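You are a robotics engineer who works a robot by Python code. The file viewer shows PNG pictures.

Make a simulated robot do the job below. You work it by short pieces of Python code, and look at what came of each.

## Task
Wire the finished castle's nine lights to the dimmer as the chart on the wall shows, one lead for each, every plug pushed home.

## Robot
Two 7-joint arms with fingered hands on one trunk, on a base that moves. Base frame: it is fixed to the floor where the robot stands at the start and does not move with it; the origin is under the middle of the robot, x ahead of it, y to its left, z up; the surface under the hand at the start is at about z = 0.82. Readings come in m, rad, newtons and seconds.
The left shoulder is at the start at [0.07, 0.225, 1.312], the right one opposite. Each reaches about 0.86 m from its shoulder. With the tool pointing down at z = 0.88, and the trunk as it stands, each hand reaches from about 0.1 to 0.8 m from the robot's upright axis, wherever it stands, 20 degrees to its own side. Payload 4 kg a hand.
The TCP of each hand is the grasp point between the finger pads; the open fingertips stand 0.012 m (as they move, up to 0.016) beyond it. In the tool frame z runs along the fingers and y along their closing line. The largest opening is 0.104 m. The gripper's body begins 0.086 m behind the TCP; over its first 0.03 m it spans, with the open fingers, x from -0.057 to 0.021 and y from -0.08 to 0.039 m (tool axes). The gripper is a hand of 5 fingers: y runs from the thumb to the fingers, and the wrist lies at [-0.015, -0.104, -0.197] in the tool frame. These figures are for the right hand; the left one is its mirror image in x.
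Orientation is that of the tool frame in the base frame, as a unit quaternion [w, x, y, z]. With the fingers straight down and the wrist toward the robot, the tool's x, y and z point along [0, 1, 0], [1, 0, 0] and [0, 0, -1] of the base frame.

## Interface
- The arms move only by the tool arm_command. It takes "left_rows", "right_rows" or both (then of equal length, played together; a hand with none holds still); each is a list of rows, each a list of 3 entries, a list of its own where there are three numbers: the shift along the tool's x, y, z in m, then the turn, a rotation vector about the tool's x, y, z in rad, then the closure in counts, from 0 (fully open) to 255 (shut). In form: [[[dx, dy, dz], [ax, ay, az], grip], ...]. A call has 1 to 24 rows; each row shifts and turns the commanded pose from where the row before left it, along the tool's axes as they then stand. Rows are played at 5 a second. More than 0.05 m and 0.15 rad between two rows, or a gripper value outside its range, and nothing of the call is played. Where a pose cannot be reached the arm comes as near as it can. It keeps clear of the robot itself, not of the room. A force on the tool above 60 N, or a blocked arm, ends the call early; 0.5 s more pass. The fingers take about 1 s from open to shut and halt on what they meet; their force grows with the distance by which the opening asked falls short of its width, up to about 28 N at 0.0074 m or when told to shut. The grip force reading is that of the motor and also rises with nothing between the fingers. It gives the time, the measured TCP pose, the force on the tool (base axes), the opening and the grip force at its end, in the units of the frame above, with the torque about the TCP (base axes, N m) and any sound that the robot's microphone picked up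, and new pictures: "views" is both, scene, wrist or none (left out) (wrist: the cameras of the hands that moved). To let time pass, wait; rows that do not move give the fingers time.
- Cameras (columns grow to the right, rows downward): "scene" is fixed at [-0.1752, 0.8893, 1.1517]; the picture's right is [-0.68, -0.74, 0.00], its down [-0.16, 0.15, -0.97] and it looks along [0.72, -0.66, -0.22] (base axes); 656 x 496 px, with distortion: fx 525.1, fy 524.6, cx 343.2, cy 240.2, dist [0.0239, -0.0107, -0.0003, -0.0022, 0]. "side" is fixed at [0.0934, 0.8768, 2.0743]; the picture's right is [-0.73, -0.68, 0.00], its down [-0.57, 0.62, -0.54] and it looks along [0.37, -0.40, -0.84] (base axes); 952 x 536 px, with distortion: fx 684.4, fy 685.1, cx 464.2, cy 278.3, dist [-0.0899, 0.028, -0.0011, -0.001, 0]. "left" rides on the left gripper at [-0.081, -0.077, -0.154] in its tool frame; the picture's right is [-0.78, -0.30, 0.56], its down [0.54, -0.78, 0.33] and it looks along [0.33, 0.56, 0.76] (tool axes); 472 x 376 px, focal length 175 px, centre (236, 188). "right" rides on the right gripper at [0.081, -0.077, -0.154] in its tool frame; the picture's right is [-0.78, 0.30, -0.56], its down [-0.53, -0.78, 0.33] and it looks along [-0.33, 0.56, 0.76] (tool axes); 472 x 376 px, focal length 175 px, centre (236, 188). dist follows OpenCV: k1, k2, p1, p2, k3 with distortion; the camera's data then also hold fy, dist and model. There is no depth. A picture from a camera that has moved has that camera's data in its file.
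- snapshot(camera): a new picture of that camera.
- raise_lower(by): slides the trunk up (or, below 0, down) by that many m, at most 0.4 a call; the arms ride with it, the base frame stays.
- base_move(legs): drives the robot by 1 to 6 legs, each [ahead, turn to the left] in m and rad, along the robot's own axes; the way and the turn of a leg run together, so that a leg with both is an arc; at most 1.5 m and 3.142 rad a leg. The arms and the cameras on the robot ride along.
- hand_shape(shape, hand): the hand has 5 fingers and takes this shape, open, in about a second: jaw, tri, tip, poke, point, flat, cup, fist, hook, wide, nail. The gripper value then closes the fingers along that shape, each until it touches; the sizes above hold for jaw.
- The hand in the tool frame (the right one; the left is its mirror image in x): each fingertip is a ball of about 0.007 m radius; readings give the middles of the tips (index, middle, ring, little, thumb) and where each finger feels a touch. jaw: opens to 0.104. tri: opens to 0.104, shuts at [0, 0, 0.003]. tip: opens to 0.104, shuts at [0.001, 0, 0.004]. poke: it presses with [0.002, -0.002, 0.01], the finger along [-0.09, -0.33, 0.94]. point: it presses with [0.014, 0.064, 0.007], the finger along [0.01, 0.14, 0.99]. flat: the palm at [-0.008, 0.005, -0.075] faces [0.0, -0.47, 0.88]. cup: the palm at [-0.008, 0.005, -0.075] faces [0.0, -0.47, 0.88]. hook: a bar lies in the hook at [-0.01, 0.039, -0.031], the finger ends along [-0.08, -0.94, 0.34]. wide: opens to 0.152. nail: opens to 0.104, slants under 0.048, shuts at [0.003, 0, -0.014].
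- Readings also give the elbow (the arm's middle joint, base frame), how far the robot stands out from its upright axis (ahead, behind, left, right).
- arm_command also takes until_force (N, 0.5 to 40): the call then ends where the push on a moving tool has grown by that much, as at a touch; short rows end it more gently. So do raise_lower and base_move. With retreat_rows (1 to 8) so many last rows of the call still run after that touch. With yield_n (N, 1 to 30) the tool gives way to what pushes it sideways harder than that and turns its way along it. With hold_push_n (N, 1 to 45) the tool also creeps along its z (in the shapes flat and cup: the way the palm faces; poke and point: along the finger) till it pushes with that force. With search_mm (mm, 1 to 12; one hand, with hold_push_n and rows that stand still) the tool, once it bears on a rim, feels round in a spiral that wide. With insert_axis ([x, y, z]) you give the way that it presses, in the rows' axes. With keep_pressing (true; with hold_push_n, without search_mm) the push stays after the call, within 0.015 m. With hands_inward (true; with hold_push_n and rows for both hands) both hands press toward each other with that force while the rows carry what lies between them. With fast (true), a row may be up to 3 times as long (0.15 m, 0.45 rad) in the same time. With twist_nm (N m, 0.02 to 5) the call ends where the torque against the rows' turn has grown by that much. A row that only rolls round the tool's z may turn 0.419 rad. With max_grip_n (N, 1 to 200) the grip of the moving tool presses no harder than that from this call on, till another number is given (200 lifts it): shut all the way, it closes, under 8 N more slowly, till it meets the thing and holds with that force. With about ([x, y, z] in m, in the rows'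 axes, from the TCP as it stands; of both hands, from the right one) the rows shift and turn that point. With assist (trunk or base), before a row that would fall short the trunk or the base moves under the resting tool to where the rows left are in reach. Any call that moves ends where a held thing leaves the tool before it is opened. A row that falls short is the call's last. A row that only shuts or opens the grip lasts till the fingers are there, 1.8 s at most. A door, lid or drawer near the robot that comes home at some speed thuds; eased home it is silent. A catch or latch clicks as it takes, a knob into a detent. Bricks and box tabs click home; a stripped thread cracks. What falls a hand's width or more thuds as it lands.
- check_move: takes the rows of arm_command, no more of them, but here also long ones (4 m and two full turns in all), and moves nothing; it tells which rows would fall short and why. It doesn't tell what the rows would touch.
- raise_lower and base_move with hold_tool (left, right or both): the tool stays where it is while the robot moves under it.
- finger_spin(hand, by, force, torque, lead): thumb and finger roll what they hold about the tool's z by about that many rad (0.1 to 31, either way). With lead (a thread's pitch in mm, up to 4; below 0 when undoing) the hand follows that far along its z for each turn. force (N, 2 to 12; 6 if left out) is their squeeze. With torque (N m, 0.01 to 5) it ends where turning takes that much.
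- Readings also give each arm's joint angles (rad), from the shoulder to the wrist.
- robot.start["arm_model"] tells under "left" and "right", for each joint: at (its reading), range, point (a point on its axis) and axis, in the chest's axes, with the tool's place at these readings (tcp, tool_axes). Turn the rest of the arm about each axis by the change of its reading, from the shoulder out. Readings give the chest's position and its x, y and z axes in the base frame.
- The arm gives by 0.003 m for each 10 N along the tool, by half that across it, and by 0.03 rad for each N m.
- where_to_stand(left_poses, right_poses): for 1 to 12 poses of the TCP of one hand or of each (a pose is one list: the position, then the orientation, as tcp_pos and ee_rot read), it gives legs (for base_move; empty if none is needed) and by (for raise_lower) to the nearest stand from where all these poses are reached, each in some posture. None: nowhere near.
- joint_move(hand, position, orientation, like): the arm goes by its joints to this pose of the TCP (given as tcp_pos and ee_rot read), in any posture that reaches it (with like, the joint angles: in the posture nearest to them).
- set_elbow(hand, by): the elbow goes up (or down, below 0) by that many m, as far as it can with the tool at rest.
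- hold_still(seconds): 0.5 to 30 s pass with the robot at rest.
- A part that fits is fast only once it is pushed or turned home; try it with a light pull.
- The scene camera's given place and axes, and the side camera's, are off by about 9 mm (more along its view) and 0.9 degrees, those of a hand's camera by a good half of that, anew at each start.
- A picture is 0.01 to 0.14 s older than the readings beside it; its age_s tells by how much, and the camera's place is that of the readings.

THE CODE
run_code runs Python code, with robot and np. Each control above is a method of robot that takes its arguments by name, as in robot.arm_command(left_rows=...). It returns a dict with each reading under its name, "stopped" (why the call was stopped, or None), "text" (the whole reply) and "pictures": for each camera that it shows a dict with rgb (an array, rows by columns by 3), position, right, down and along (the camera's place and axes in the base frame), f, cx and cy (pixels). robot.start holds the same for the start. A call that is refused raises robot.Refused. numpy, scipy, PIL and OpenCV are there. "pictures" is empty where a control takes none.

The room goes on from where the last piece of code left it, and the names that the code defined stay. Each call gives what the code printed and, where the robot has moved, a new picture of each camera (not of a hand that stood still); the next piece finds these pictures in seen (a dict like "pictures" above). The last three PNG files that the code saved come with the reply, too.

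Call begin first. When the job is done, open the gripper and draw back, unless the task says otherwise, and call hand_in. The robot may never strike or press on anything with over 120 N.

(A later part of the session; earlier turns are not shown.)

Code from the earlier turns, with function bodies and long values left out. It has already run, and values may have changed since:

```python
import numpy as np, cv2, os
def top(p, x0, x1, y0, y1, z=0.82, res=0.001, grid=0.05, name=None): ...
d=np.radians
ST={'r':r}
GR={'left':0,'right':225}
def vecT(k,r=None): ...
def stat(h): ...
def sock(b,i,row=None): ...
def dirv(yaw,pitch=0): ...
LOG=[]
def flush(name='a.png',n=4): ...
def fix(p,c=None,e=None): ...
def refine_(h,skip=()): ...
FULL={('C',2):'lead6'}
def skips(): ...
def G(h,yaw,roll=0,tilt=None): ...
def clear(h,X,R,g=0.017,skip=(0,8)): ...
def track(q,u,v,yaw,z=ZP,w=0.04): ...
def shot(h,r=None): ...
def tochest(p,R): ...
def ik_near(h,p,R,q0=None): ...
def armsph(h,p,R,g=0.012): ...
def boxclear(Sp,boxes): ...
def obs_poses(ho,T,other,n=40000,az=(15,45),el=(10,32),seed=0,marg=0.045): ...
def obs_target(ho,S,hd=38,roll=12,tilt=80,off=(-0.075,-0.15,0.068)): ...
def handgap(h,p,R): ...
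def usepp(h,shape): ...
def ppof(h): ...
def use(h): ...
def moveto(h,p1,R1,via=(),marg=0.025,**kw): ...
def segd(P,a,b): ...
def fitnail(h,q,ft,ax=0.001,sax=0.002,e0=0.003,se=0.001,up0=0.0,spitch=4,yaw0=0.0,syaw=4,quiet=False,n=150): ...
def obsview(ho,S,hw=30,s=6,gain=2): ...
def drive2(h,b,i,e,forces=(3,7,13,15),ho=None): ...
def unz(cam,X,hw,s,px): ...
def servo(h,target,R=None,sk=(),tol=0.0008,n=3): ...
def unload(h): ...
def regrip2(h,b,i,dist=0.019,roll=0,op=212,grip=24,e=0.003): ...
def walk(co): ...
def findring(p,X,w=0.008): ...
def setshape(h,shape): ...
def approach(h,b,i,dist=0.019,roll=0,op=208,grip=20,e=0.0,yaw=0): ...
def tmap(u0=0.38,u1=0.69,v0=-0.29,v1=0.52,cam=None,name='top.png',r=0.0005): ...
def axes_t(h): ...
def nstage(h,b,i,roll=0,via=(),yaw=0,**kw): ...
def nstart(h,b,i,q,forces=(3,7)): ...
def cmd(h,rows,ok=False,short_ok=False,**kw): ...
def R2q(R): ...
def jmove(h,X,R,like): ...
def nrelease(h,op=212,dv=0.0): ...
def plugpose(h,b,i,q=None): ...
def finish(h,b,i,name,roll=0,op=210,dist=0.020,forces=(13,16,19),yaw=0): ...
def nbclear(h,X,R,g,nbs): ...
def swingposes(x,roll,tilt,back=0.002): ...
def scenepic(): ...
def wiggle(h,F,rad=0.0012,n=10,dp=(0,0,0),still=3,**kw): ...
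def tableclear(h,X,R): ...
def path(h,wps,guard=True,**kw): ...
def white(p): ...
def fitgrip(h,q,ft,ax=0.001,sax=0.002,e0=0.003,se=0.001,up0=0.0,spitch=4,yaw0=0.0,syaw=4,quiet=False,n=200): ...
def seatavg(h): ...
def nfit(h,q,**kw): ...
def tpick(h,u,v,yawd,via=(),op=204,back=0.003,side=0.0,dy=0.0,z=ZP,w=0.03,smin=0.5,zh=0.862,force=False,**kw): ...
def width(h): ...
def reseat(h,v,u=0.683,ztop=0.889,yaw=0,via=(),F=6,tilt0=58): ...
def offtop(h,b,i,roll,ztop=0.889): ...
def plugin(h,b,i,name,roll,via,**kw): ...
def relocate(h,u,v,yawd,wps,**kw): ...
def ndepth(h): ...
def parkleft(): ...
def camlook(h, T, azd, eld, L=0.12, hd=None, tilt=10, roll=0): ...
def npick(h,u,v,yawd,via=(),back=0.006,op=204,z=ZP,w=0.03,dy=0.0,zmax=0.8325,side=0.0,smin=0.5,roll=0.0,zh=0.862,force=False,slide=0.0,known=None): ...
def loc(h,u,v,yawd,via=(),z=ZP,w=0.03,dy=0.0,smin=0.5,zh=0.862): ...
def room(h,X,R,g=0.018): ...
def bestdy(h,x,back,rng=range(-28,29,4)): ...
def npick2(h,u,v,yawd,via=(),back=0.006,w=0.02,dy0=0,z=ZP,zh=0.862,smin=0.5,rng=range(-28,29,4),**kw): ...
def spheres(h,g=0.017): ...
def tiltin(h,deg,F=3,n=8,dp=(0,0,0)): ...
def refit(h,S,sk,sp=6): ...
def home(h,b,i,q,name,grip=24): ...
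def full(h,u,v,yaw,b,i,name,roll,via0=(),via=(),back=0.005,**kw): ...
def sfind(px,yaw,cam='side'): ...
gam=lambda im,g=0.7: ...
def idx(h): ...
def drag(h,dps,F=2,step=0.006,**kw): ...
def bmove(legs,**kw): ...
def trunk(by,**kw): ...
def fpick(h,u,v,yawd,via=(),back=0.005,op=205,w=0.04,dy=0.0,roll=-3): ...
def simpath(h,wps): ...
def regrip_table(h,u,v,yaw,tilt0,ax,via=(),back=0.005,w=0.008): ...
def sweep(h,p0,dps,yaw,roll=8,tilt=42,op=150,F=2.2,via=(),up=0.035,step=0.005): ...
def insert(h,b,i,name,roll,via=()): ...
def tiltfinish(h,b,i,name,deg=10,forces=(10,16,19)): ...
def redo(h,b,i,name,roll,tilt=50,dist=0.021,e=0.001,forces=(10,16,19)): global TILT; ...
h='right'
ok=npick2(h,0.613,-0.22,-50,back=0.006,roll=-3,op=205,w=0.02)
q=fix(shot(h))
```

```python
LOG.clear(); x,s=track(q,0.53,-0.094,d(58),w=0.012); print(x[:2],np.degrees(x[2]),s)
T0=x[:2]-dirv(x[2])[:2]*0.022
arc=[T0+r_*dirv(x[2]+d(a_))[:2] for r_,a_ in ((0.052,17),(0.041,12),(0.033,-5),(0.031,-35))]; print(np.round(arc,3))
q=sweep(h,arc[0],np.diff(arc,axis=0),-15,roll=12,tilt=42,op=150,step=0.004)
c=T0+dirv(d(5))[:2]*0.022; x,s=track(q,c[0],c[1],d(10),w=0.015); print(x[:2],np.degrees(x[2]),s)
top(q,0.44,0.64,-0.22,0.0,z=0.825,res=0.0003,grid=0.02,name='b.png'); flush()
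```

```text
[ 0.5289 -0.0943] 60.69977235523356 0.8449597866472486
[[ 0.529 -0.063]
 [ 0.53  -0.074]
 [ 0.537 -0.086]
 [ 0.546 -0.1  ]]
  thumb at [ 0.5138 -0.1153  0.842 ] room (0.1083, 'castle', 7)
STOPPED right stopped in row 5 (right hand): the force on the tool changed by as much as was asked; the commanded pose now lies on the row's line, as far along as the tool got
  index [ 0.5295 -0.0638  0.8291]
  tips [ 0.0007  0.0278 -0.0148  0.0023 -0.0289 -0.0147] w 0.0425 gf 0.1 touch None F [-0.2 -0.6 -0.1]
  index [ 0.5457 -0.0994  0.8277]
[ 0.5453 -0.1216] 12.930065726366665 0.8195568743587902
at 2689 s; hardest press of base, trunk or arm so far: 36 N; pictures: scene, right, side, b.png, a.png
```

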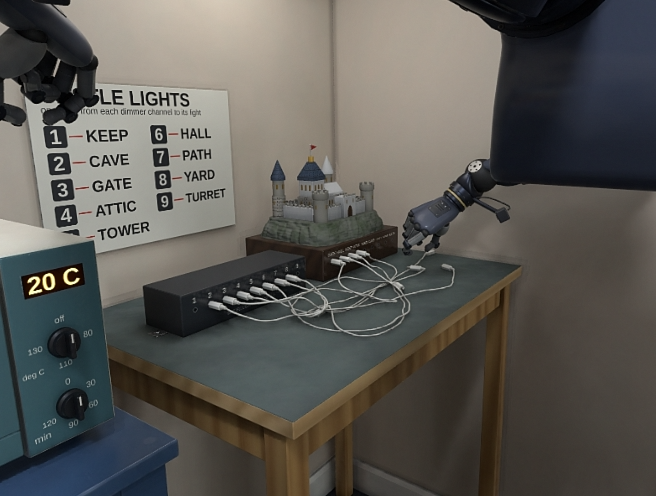

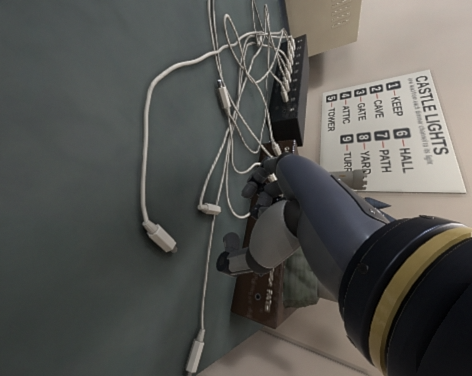

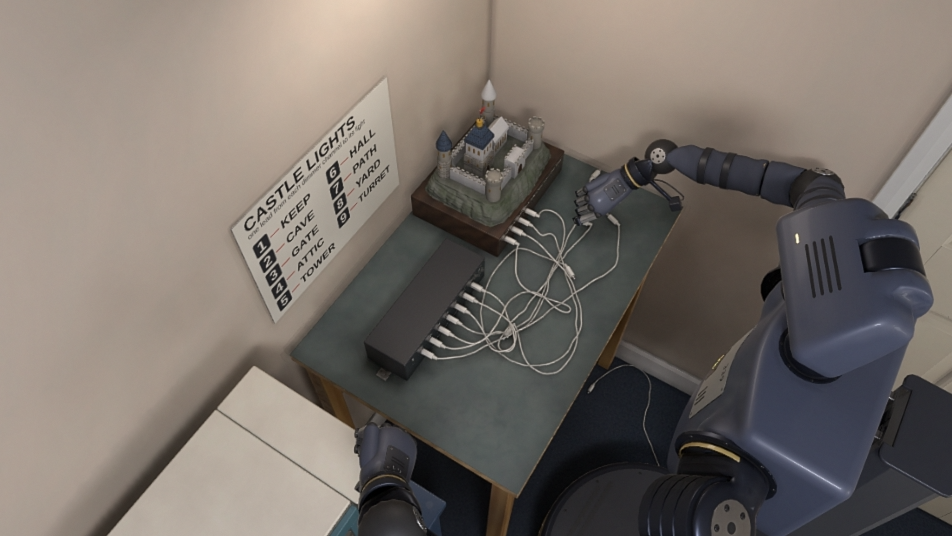

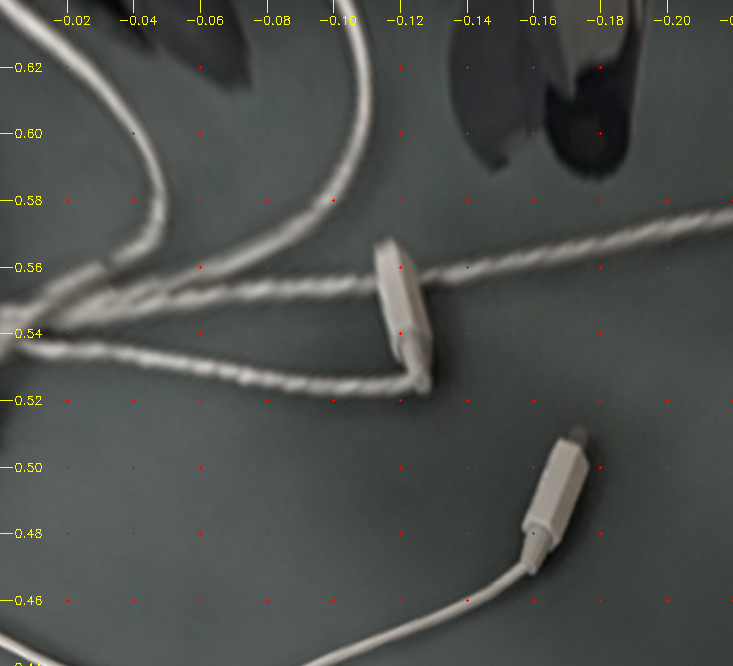

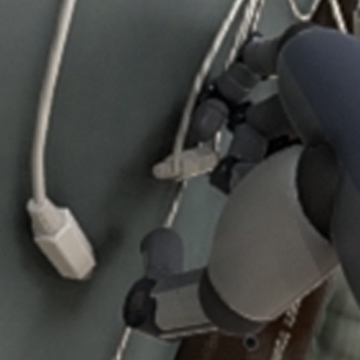

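```python
LOG.clear(); TILT=d(42); GR[h]=205
path(h,[((0.54,-0.125,0.905),G(h,-5,0,32),0.03)],tail=0); trunk(-0.035)
ok=npick2(h,0.545,-0.1216,13,back=0.006,roll=-3,op=206,w=0.012,dy0=-8,rng=[-6]); print(ok); stat(h)
if ok and width(h)>0.005:
    print(insert(h,'C',5,'lead1',-20,via=[((0.545,-0.12,0.872),G(h,0,-3),0.02),((0.595,-0.095,0.888),G(h,0,-16),0.02)]))
stat(h); flush(n=5)
```

```text
chest z 1.2388 None None
t 2697.3 at [ 0.5466 -0.1213] 8.2 0.8
t 2699.1 at [ 0.5468 -0.1226] 6.1 0.8
  dy -6 room 36.0
STOPPED right stopped in row 6 (right hand): the force on the tool changed by as much as was asked; the commanded pose now lies on the row's line, as far along as the tool got
  touch [ 0.5419 -0.123   0.828 ]
  tips [ 0.0034  0.0173 -0.0139  0.0021 -0.0182 -0.0145] w 0.0196 gf 0.1 touch [None, None, None, None, [0.0083, -0.0135, -0.008]] F [1.4 0.6 3.4]
  tips [ 0.0043  0.01   -0.0151  0.0029 -0.0127 -0.0158] w 0.0075 gf 6.1 touch [[0.0042, 0.0046, -0.0099], None, None, None, [0.0037, -0.007, -0.0124]] F [-0.6  0.2  4.4]
  z 0.8275 depth 0.004300000000000001
  tips [ 0.0038  0.0091 -0.0131  0.0024 -0.0137 -0.0155] w 0.0058 gf 5.5 touch [[0.0022, 0.0037, -0.0109], None, None, None, [0.0016, -0.0077, -0.0126]] F [0.1 0.3 0.9]
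True
right p [ 0.5523 -0.1224  0.8311] F [0.1 0.3 0.9] w 0.0058 gf 5.5 elb [ 0.138 -0.176  1.06 ] q [ 0.12  0.99 -0.24  1.31  2.02 -1.   -2.38]
  tips [ 0.0038  0.0091 -0.0131  0.0024 -0.0137 -0.0155] w 0.0052 gf 5.6 touch [[0.0035, 0.0039, -0.0111], None, None, None, [0.0029, -0.0074, -0.0148]] F [0.2 0.2 0.3]
rings [('C', 7), ('C', 8)] shift mm [0.  0.  0.5] res 0.02
  nailfit: ax 4.4 e 0.6 yaw -0.1 noseup 0.7 score 23.1
t 2711.1 tip-sock [-9.9 -1.4  2.5]
rings [('C', 7), ('C', 8)] shift mm [-0.1  0.5 -0.6] res 0.16
  nailfit: ax 4.6 e 0.6 yaw -0.1 noseup 0.5 score 22.1
t 2713.3 tip-sock [-4.9 -0.6 -1.5] axis [ 1.     0.002 -0.003]
  tips [ 0.0038  0.0091 -0.0131  0.0024 -0.0137 -0.0155] w 0.0052 gf 5.3 touch [[0.0032, 0.0042, -0.0111], None, None, None, [0.0031, -0.0071, -0.0142]] F [-0.4 -0.4  0.2]
  clear at home (0.0076, 'castle', 8)
  pre [-2.3 -0.6 -1.3]
  tips [ 0.0038  0.0091 -0.0131  0.0032 -0.0143 -0.0147] w 0.0057 gf 5.7 touch [[0.0007, 0.0038, -0.0095], None, None, None, [0.0021, -0.0074, -0.0141]] F [-1.7  1.2  0.2]
  mean F [-0.9082  0.5721 -0.14  ]
t 2717.4 F 3 rigid [4.5 0.7 0. ] pinch [-21.4   1.6   1.3]
C 5 front face -6.4 mm yaw 0.0 pitch 0.1 score 0.66
  tips [ 0.0038  0.0091 -0.0131  0.0026 -0.0125 -0.0141] w 0.0057 gf 12.0 touch [[-0.0001, 0.0041, -0.009], None, None, None, [0.0013, -0.0081, -0.0106]] F [-4.7  1.9  0.6]
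  mean F [-4.879   1.8459 -0.1   ]
t 2720.8 F 5 rigid [ 6.8  1.3 -0.1] pinch [-19.1   2.1   1.2]
C 5 front face -6.1 mm yaw -0.4 pitch -0.4 score 0.66
  tips [ 0.0038  0.0091 -0.0131  0.0026 -0.0125 -0.0141] w 0.0058 gf 24.4 touch [[0.0003, 0.0045, -0.0093], None, None, None, [0.0003, -0.0074, -0.0096]] F [-9.2  2.   0.9]
  mean F [-8.2964  1.7097  0.22  ]
t 2723.6 F 10 rigid [ 8.2  1.1 -0.6] pinch [-17.7   2.    0.7]
C 5 front face -4.7 mm yaw 0.4 pitch 1.0 score 0.68
  >> heard snap
  tips [ 0.0038  0.0091 -0.0131  0.0026 -0.0125 -0.0141] w 0.0062 gf 23.7 touch [[-0.0002, 0.0032, -0.0091], None, None, None, [0.0011, -0.0079, -0.0104]] F [-15.6   1.3   1.4]
  mean F [-12.9247   1.4196   0.79  ]
t 2726.4 F 16 rigid [13.1  1.1 -0.4] pinch [-12.8   1.9   1. ]
C 5 front face -0.3 mm yaw 0.4 pitch -0.1 score 0.69
  tips [ 0.0031  0.0167 -0.0142  0.0026 -0.0173 -0.0146] w 0.0186 gf 0.1 touch None F [0.7 0.3 0.1]
C 5 front face 0.7 mm yaw 0.4 pitch -0.0 score 0.91
True
right p [ 0.6334 -0.0819  0.8943] F [-0.5 -0.5  0.6] w 0.0184 gf 0.0 elb [ 0.22  -0.14   1.044] q [ 0.48  0.81 -0.26  1.05  2.04 -1.23 -2.23]
at 2733 s; hardest press of base, trunk or arm so far: 36 N; pictures: scene, right, left, side, a.png
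```

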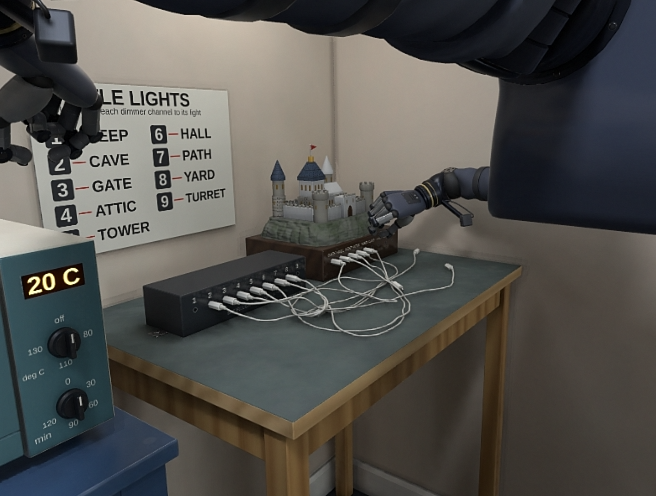

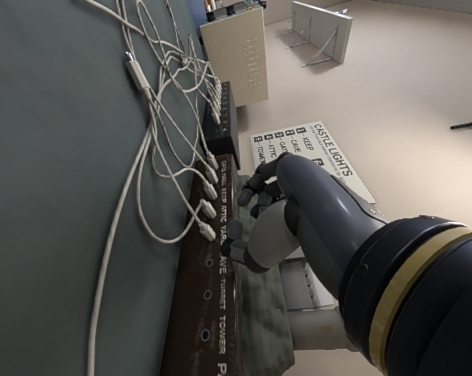

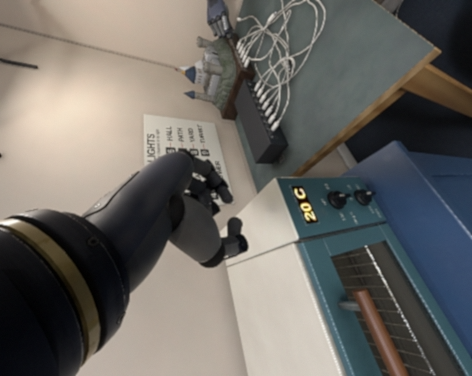

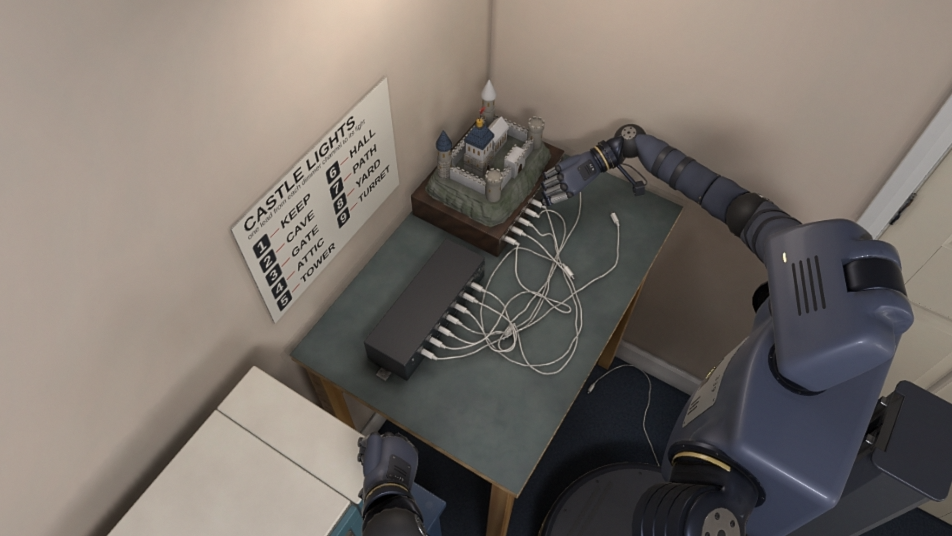

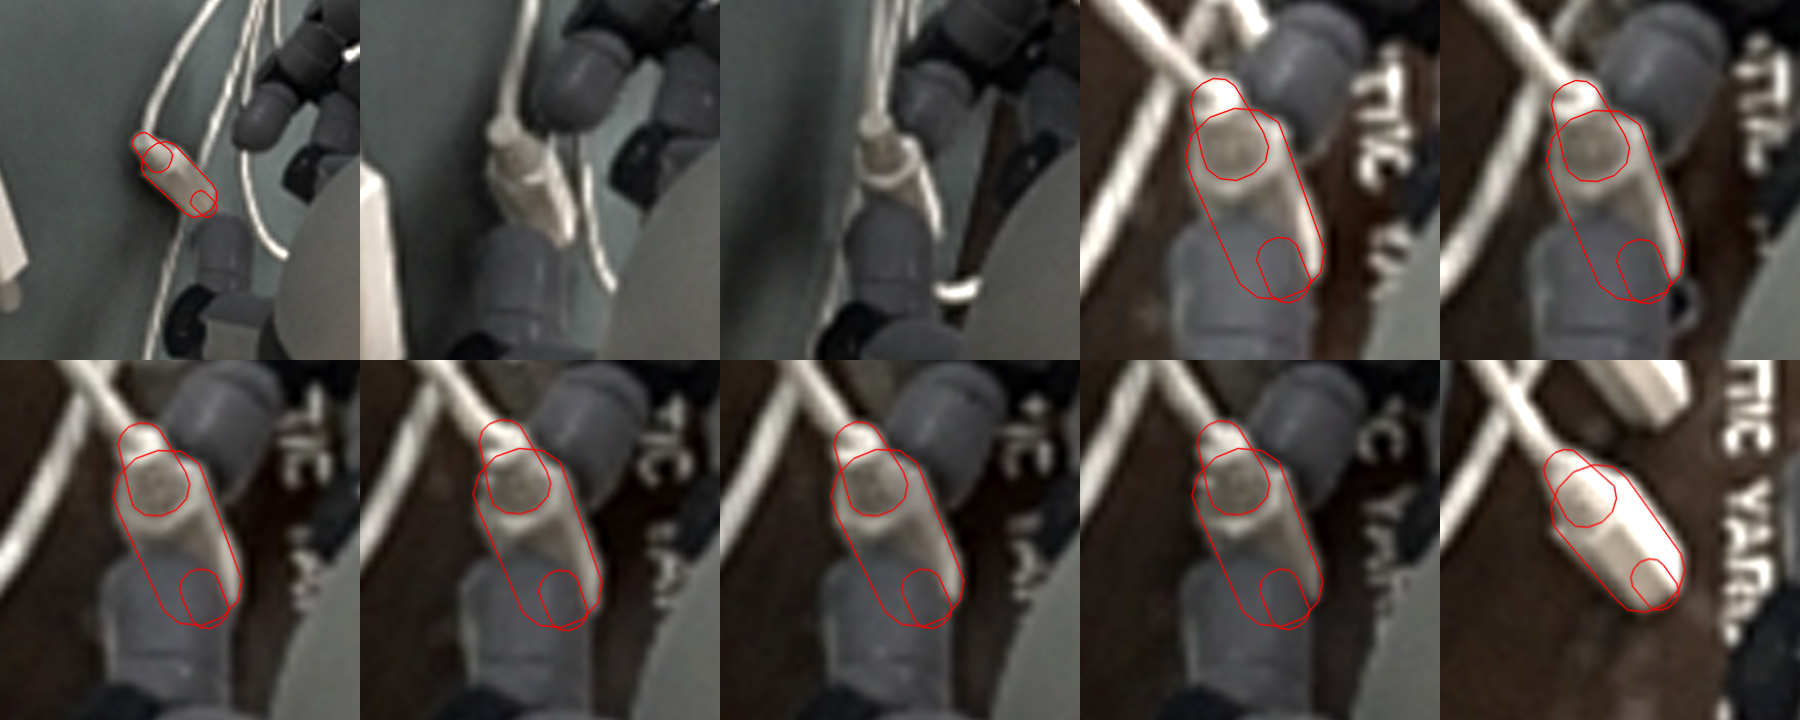

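```python
LOG.clear(); TILT=d(42); GR[h]=205
print(clear(h,sock('C',6)-[0.012,0,0],G(h,0,-19,40),0.0115))
path(h,[((0.56,-0.13,0.905),G(h,-25,-5,34),0.03)],tail=0)
x,s=sfind((615,218),-45)
ok=s>0.4 and npick2(h,x[0],x[1],np.degrees(x[2]),back=0.006,roll=-3,op=205,w=0.02); print(ok); stat(h)
if ok and width(h)>0.005:
    q=nstage(h,'C',6,roll=-19,via=[((0.53,-0.16,0.868),G(h,-25,-3),0.02),((0.59,-0.125,0.885),G(h,-3,-15),0.02)]); ST['q']=q
    if q is not None and ST['fit'][4]>12 and np.linalg.norm(vecT(h+'_wrist_force'))<2.5:
        sn,q=home(h,'C',6,q,'F2'); print(sn)
        if sn: nrelease(h,dv=0.012); plugpose(h,'C',6)
stat(h); flush(n=5)
```

```text
(-0.0028, 'wall', 14)
side fit [ 0.4869 -0.172 ] -44 0.9
t 2742.1 at [ 0.4887 -0.1736] -45.2 0.9
t 2743.7 at [ 0.4879 -0.1731] -44.8 0.92
  dy 0 room 97.6
STOPPED right stopped in row 6 (right hand): the force on the tool changed by as much as was asked; the commanded pose now lies on the row's line, as far along as the tool got
  touch [ 0.4827 -0.1665  0.8292]
  tips [ 0.0038  0.0185 -0.0146  0.0024 -0.0176 -0.0147] w 0.0207 gf 0.1 touch [None, None, None, None, [0.0084, -0.0143, -0.0084]] F [1.1 0.4 2.3]
  tips [ 0.0038  0.0095 -0.013   0.002  -0.0129 -0.0146] w 0.0066 gf 5.9 touch [[0.0038, 0.0036, -0.0109], None, None, None, [0.0031, -0.0079, -0.01]] F [-0.8 -0.5  2.9]
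  z 0.8286 depth 0.0033499999999999997
  tips [ 0.0038  0.0095 -0.013   0.0035 -0.0132 -0.0139] w 0.0063 gf 5.8 touch [[0.0029, 0.0041, -0.0124], None, None, None, [0.0012, -0.0082, -0.0123]] F [ 0.  -0.3 -0.4]
True
right p [ 0.4915 -0.1736  0.8315] F [ 0.  -0.3 -0.4] w 0.0063 gf 5.8 elb [ 0.043 -0.195  1.112] q [-0.5   1.16 -0.    1.79  0.72 -0.2  -0.56]
  tips [ 0.0038  0.0095 -0.013   0.0035 -0.0132 -0.0139] w 0.0062 gf 5.2 touch [[0.0024, 0.0046, -0.0118], None, None, None, [0.0011, -0.0072, -0.0106]] F [-1.1  0.  -0.5]
rings [('C', 8), ('C', 9)] shift mm [-0.   0.2  0.1] res 0.15
  nailfit: ax 5.9 e 0.5 yaw -2.3 noseup 4.5 score 24.5
t 2756.6 tip-sock [-9.7 -4.8  1.7]
rings [('C', 8), ('C', 9)] shift mm [-0.   0.7  0.3] res 0.18
  nailfit: ax 5.7 e 0.7 yaw -2.6 noseup 6.2 score 23.2
t 2758.7 tip-sock [-5.6 -1.   1. ] axis [ 0.999 -0.013  0.03 ]
  tips [ 0.0033  0.0089 -0.0143  0.0024 -0.0131 -0.0147] w 0.0064 gf 5.4 touch [[0.0012, 0.0042, -0.0106], None, None, None, [0.0019, -0.0085, -0.0124]] F [0.5 0.4 0.3]
  pre [-0.2  0.6 -0.5]
  tips [ 0.0033  0.0089 -0.0143  0.0024 -0.0131 -0.0147] w 0.0056 gf 12.4 touch [[0.0019, 0.0035, -0.0108], None, None, None, [0.0001, -0.0068, -0.0096]] F [-2.3 -0.5 -0.7]
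  mean F [-2.0242 -0.5166 -0.42  ]
t 2763.0 F 3 rigid [ 2.2 -0.8 -0.1] pinch [-24.9   0.7   0.3]
C 6 front face -6.3 mm yaw 0.7 pitch 2.3 score 0.63
  tips [ 0.0033  0.0089 -0.0143  0.0029 -0.0125 -0.015 ] w 0.0062 gf 12.4 touch [[0.0008, 0.0037, -0.0096], None, None, None, [0.0008, -0.0082, -0.0105]] F [-5.5  0.1  0.3]
  mean F [-5.337   0.6306 -0.02  ]
t 2766.4 F 5 rigid [ 5.5  0.2 -0.5] pinch [-21.6   1.6  -0. ]
C 6 front face -5.3 mm yaw 0.9 pitch 2.4 score 0.65
  tips [ 0.004   0.0095 -0.0134  0.0029 -0.0125 -0.015 ] w 0.0045 gf 24.0 touch [[0.0007, 0.0037, -0.0093], None, None, None, [-0.0003, -0.0079, -0.0088]] F [-9.2 -1.   0. ]
  mean F [-8.1042  0.0636 -0.11  ]
t 2769.2 F 10 rigid [ 7.4 -0.4 -0.7] pinch [-19.7   1.   -0.3]
C 6 front face -2.8 mm yaw 1.4 pitch 3.6 score 0.60
  >> heard snap
  tips [ 0.004   0.0095 -0.0134  0.0029 -0.0125 -0.015 ] w 0.0052 gf 23.5 touch [[0.0017, 0.0031, -0.0088], None, None, None, [-0.0002, -0.0067, -0.0098]] F [-15.7   1.6   0.6]
  mean F [-13.1974   1.4314   1.08  ]
t 2771.9 F 16 rigid [11.5 -0.7 -0.3] pinch [-15.6   0.8   0.2]
C 6 front face 0.1 mm yaw 0.9 pitch 1.8 score 0.64
True
  tips [ 0.0028  0.0162 -0.0124  0.0026 -0.0171 -0.015 ] w 0.0177 gf 0.1 touch None F [0.5 0.4 0.2]
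C 6 front face -0.1 mm yaw 1.0 pitch 1.0 score 0.92
right p [ 0.6271 -0.1032  0.8969] F [ 1.5 -0.8  0.5] w 0.0177 gf 0.0 elb [ 0.26  -0.184  1.152] q [ 1.07  1.04 -1.52  0.9  -0.22  1.13  0.55]
at 2779 s; hardest press of base, trunk or arm so far: 36 N; pictures: scene, right, side, a.png
```

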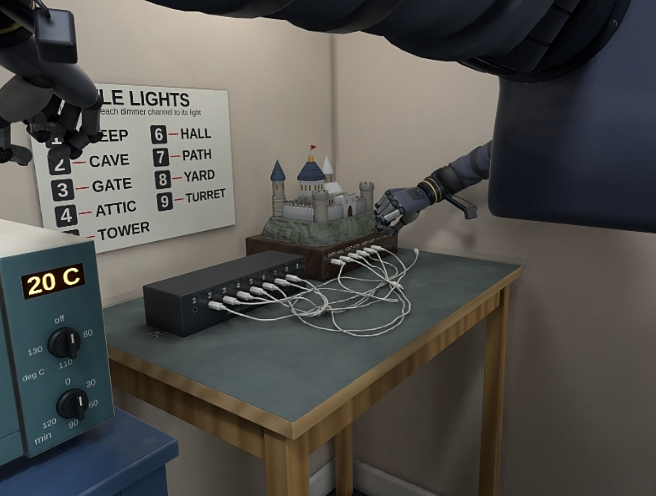

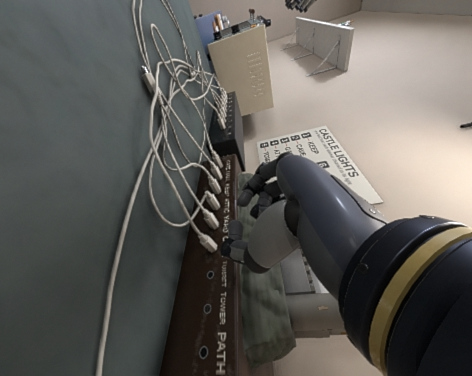

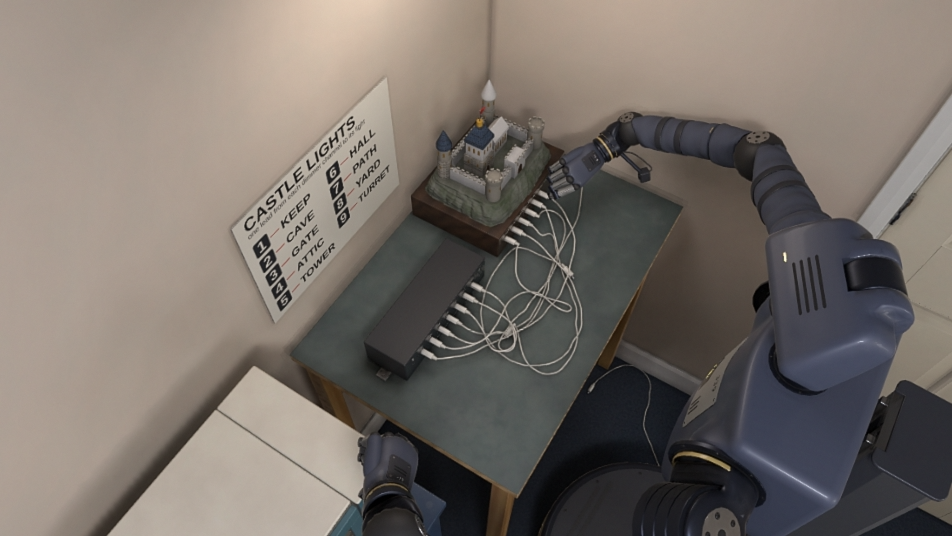

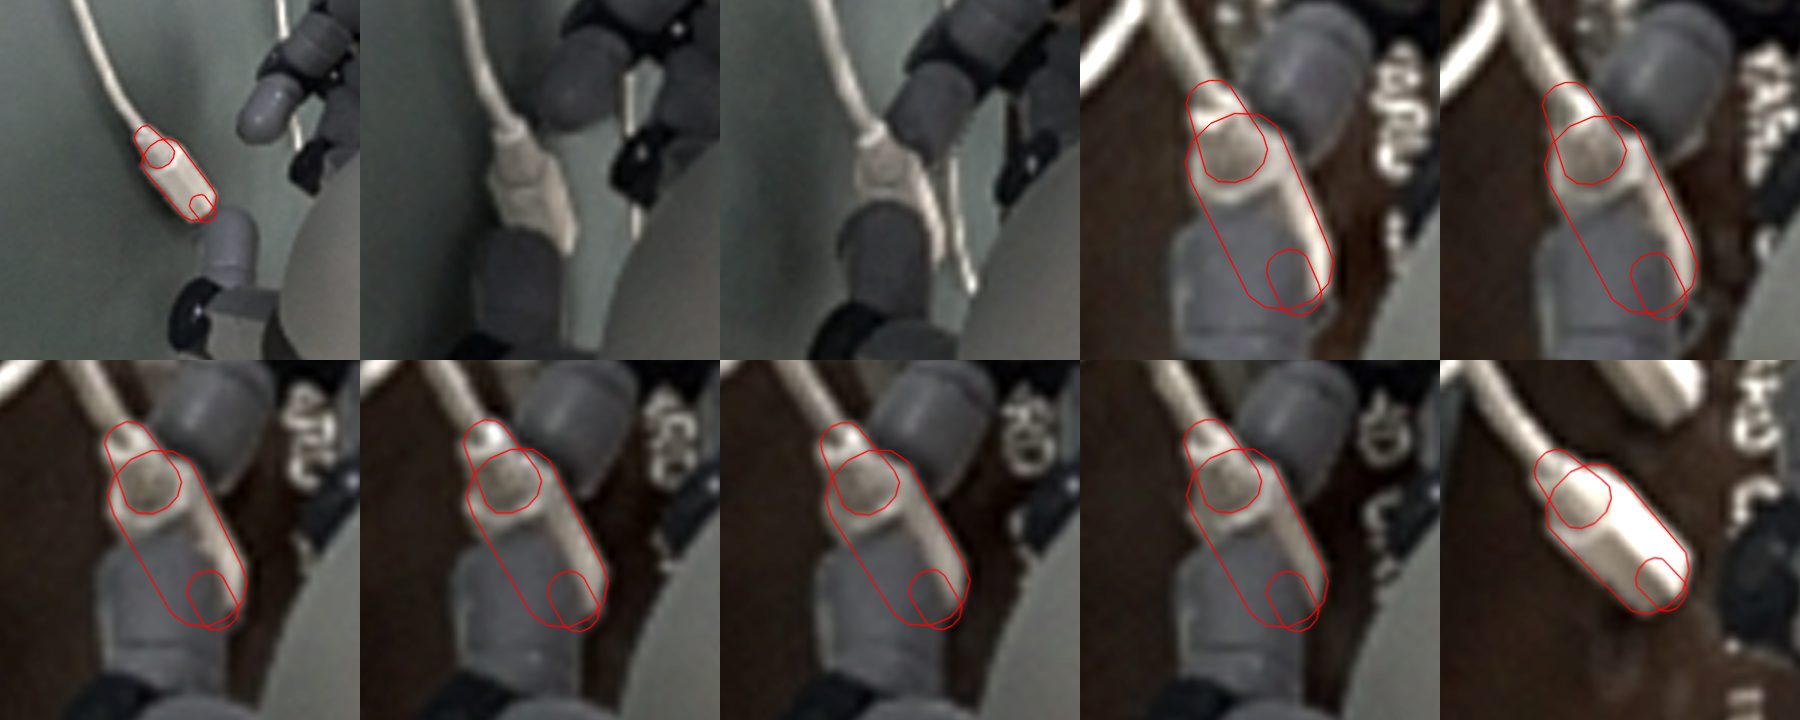

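```python
import inspect
print(FULL)
stat('left');stat('right')
```

```text
{('C', 2): 'lead6', ('C', 3): 'lead5', ('D', 8): 'lead1', ('D', 7): 'lead2', ('D', 6): 'lead6', ('D', 5): 'leadD', ('D', 4): 'leadC', ('D', 3): 'F3', ('C', 1): 'F3', ('D', 2): 'F2', ('C', 4): 'leadC', ('C', 5): 'lead1', ('C', 6): 'F2'}
left p [0.5314 0.6634 1.1127] F [ 0.3 -0.6  0.1] w 0.0182 gf 0.0 elb [0.141 0.877 1.224] q [ 2.16  1.68 -1.97  2.12  1.84 -0.93 -1.15]
right p [ 0.6271 -0.1032  0.8969] F [ 1.5 -0.8  0.5] w 0.0177 gf 0.0 elb [ 0.26  -0.184  1.152] q [ 1.07  1.04 -1.52  0.9  -0.22  1.13  0.55]
at 2779 s; hardest press of base, trunk or arm so far: 36 N; pictures: none, as the robot has not moved
```

```python
h='right'; use(h)
path(h,[((0.58,-0.10,0.95),None),((0.47,-0.10,1.02),G(h,0,0))],tail=1)
stat(h)
tmap(0.34,0.69,-0.30,0.52,r=0.0005)
p=robot.snapshot(camera='side')['pictures']['side']
from PIL import Image
Image.fromarray(p['rgb']).resize((1904,1072),Image.LANCZOS).save('side.png')
```

```text
right p [ 0.4825 -0.0984  1.0082] F [-0.   0.3  0.2] w 0.0177 gf 0.0 elb [ 0.064 -0.225  1.255] q [ 1.17  1.72 -1.46  1.92 -0.69  0.7   0.91]
at 2789 s; hardest press of base, trunk or arm so far: 36 N; pictures: scene, right, side, top.png, side.png
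```

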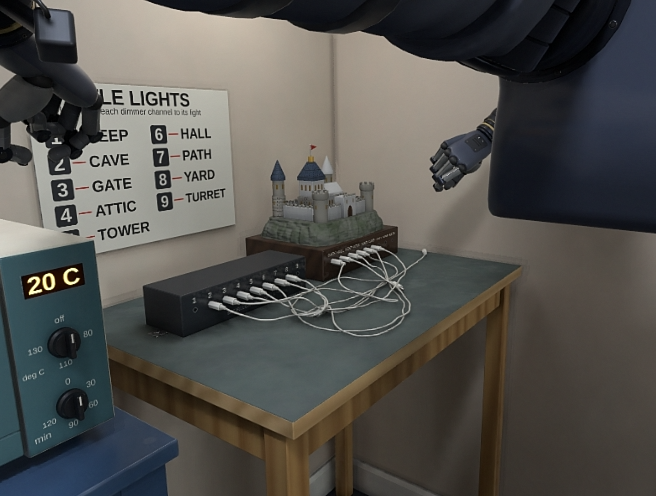

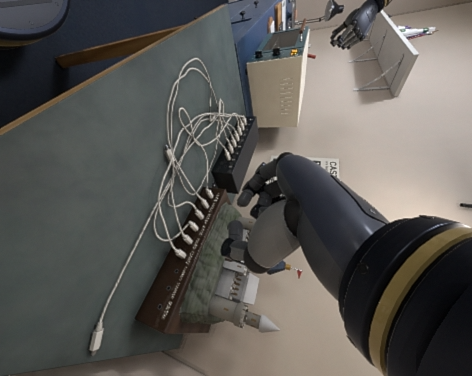

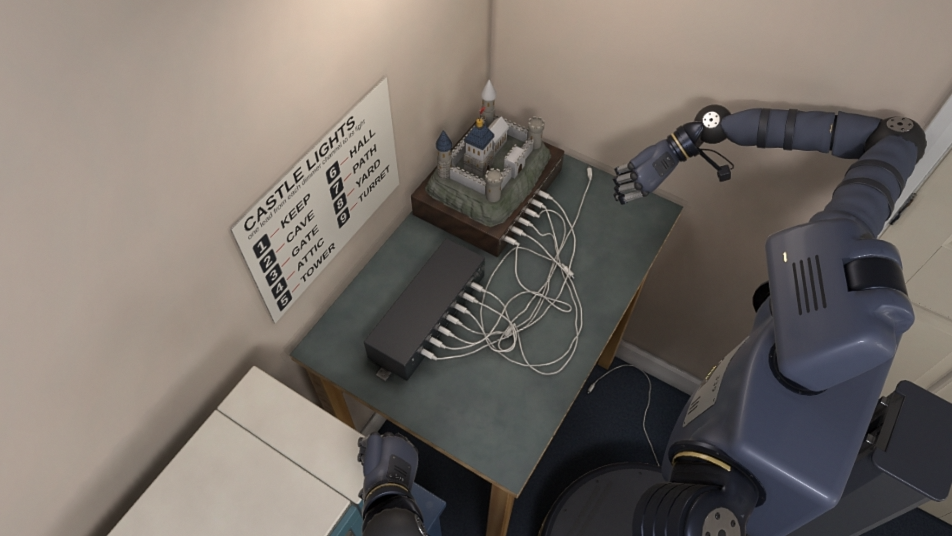

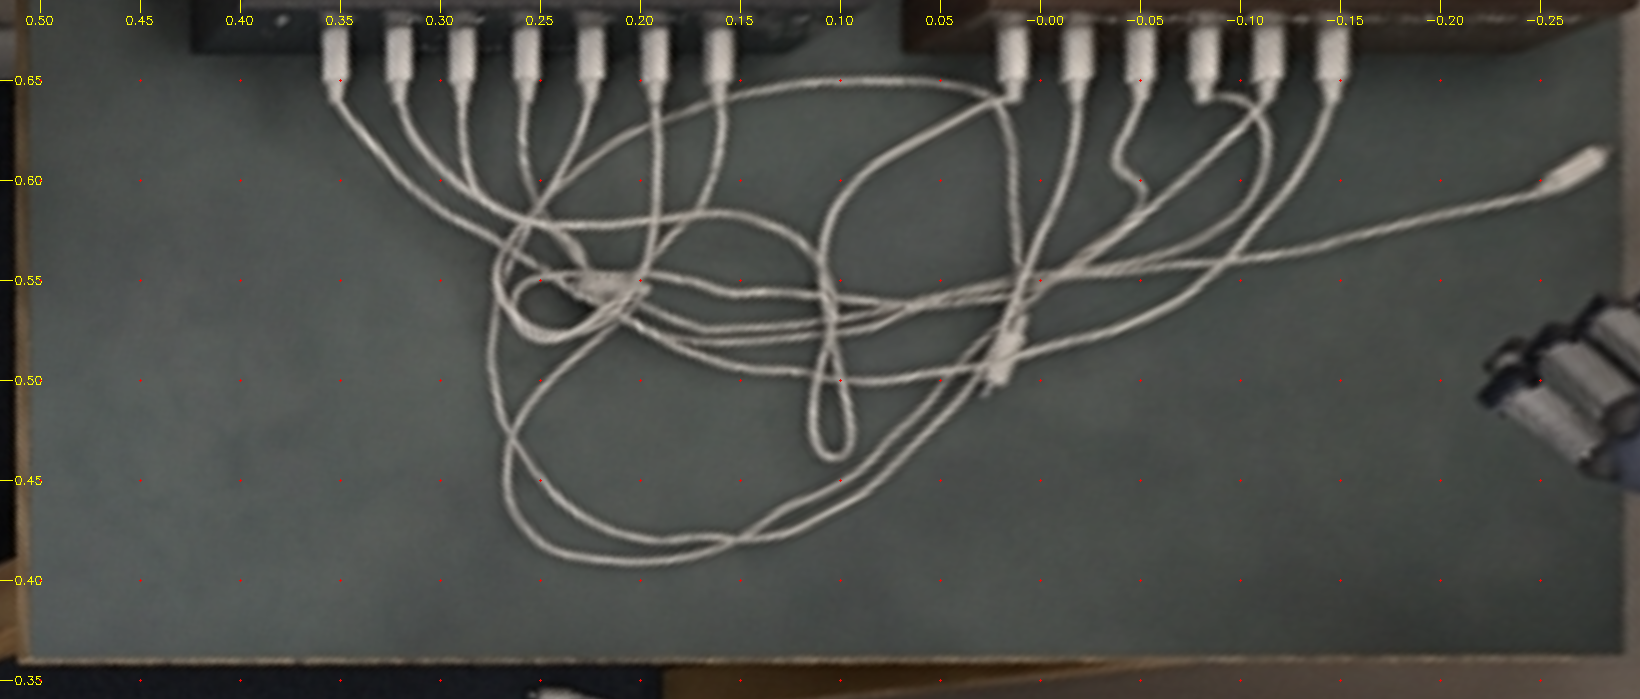

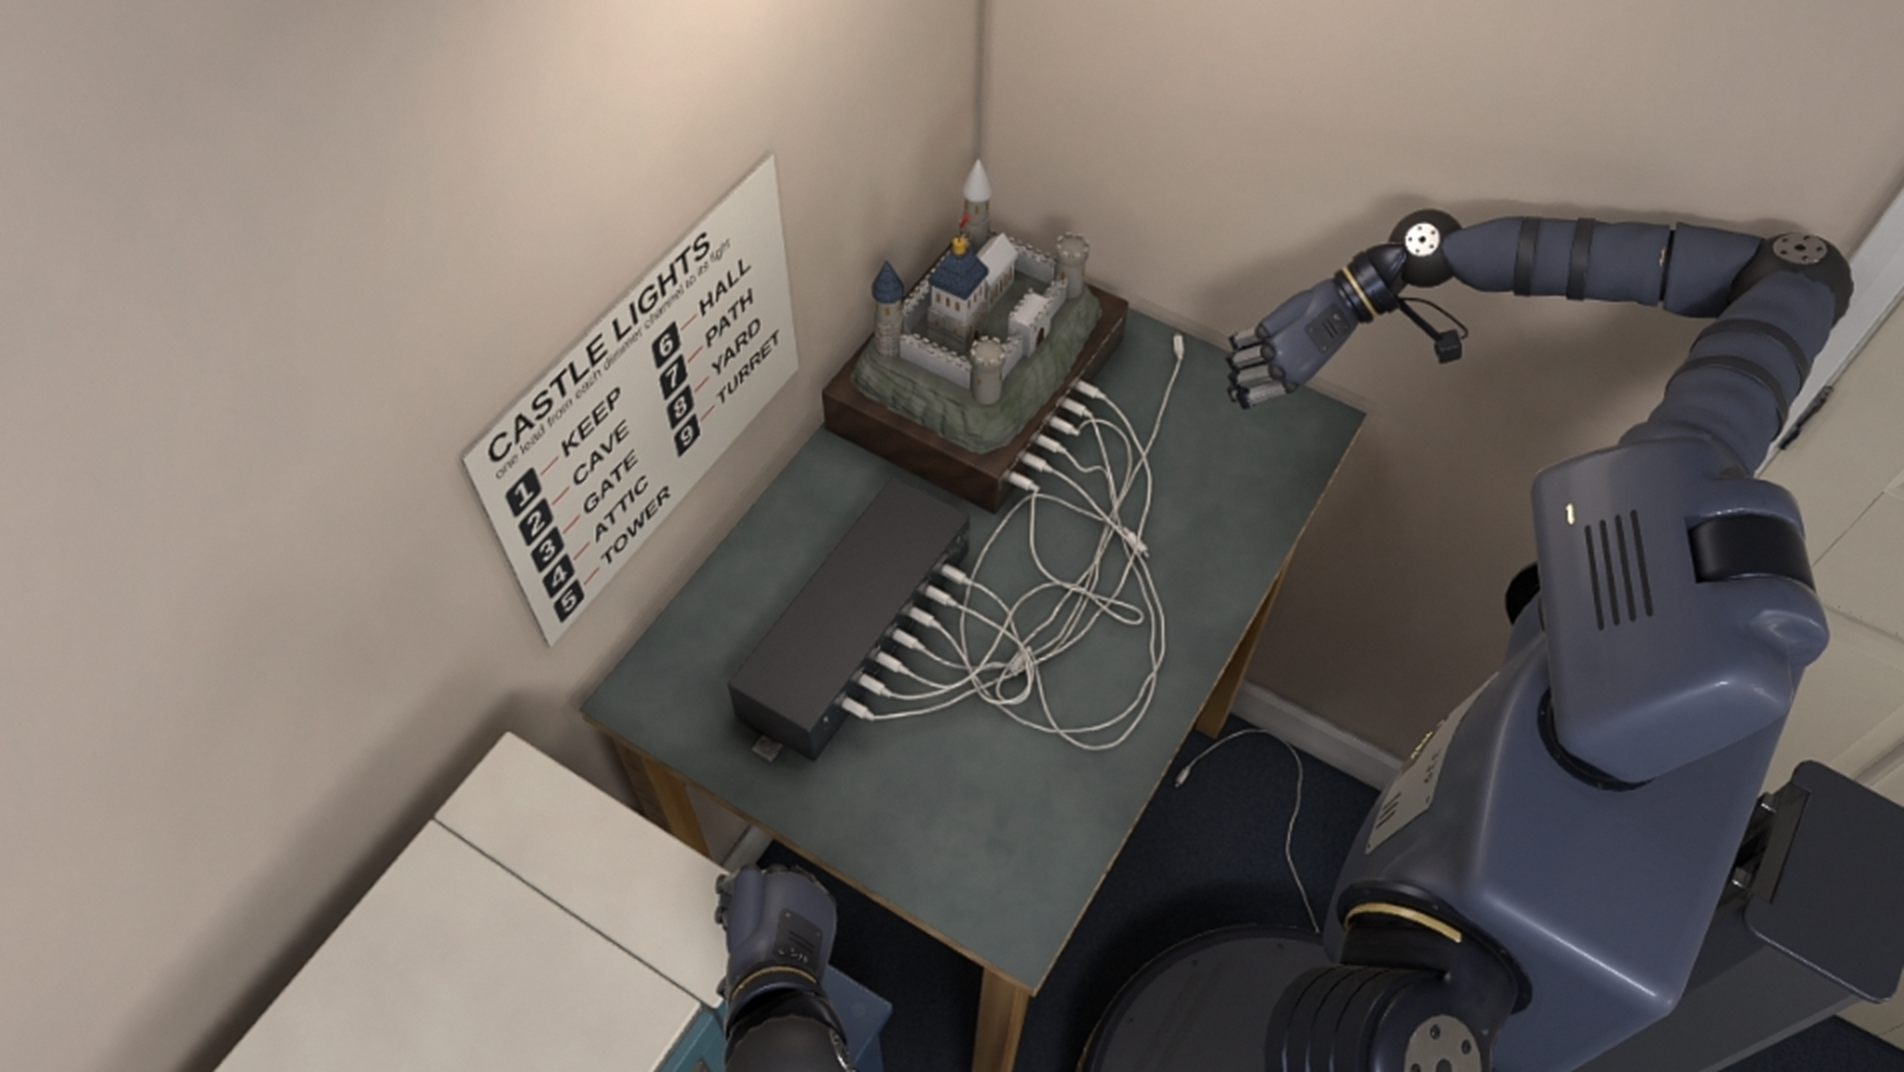

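```python
h='left'; use(h); GR[h]=160
path(h,[((0.54,0.50,1.0),G(h,0,0)),((0.50,0.27,0.90),G(h,0,0,35))],tail=1,views='wrist')
q=fix(shot(h)); stat(h)
top(q,0.44,0.64,0.10,0.34,z=0.826,res=0.00025,grid=0.02,name='top.png')
Image.fromarray(q['rgb']).resize((1416,1128),Image.LANCZOS).save('a.png')
```

```text
left p [0.5098 0.268  0.8901] F [ 0.1 -0.9  0.4] w 0.038 gf 0.1 elb [0.414 0.678 1.124] q [ 1.18  0.5  -1.76  2.02  0.35 -0.84  0.22]
at 2798 s; hardest press of base, trunk or arm so far: 36 N; pictures: scene, left, side, top.png, a.png
```

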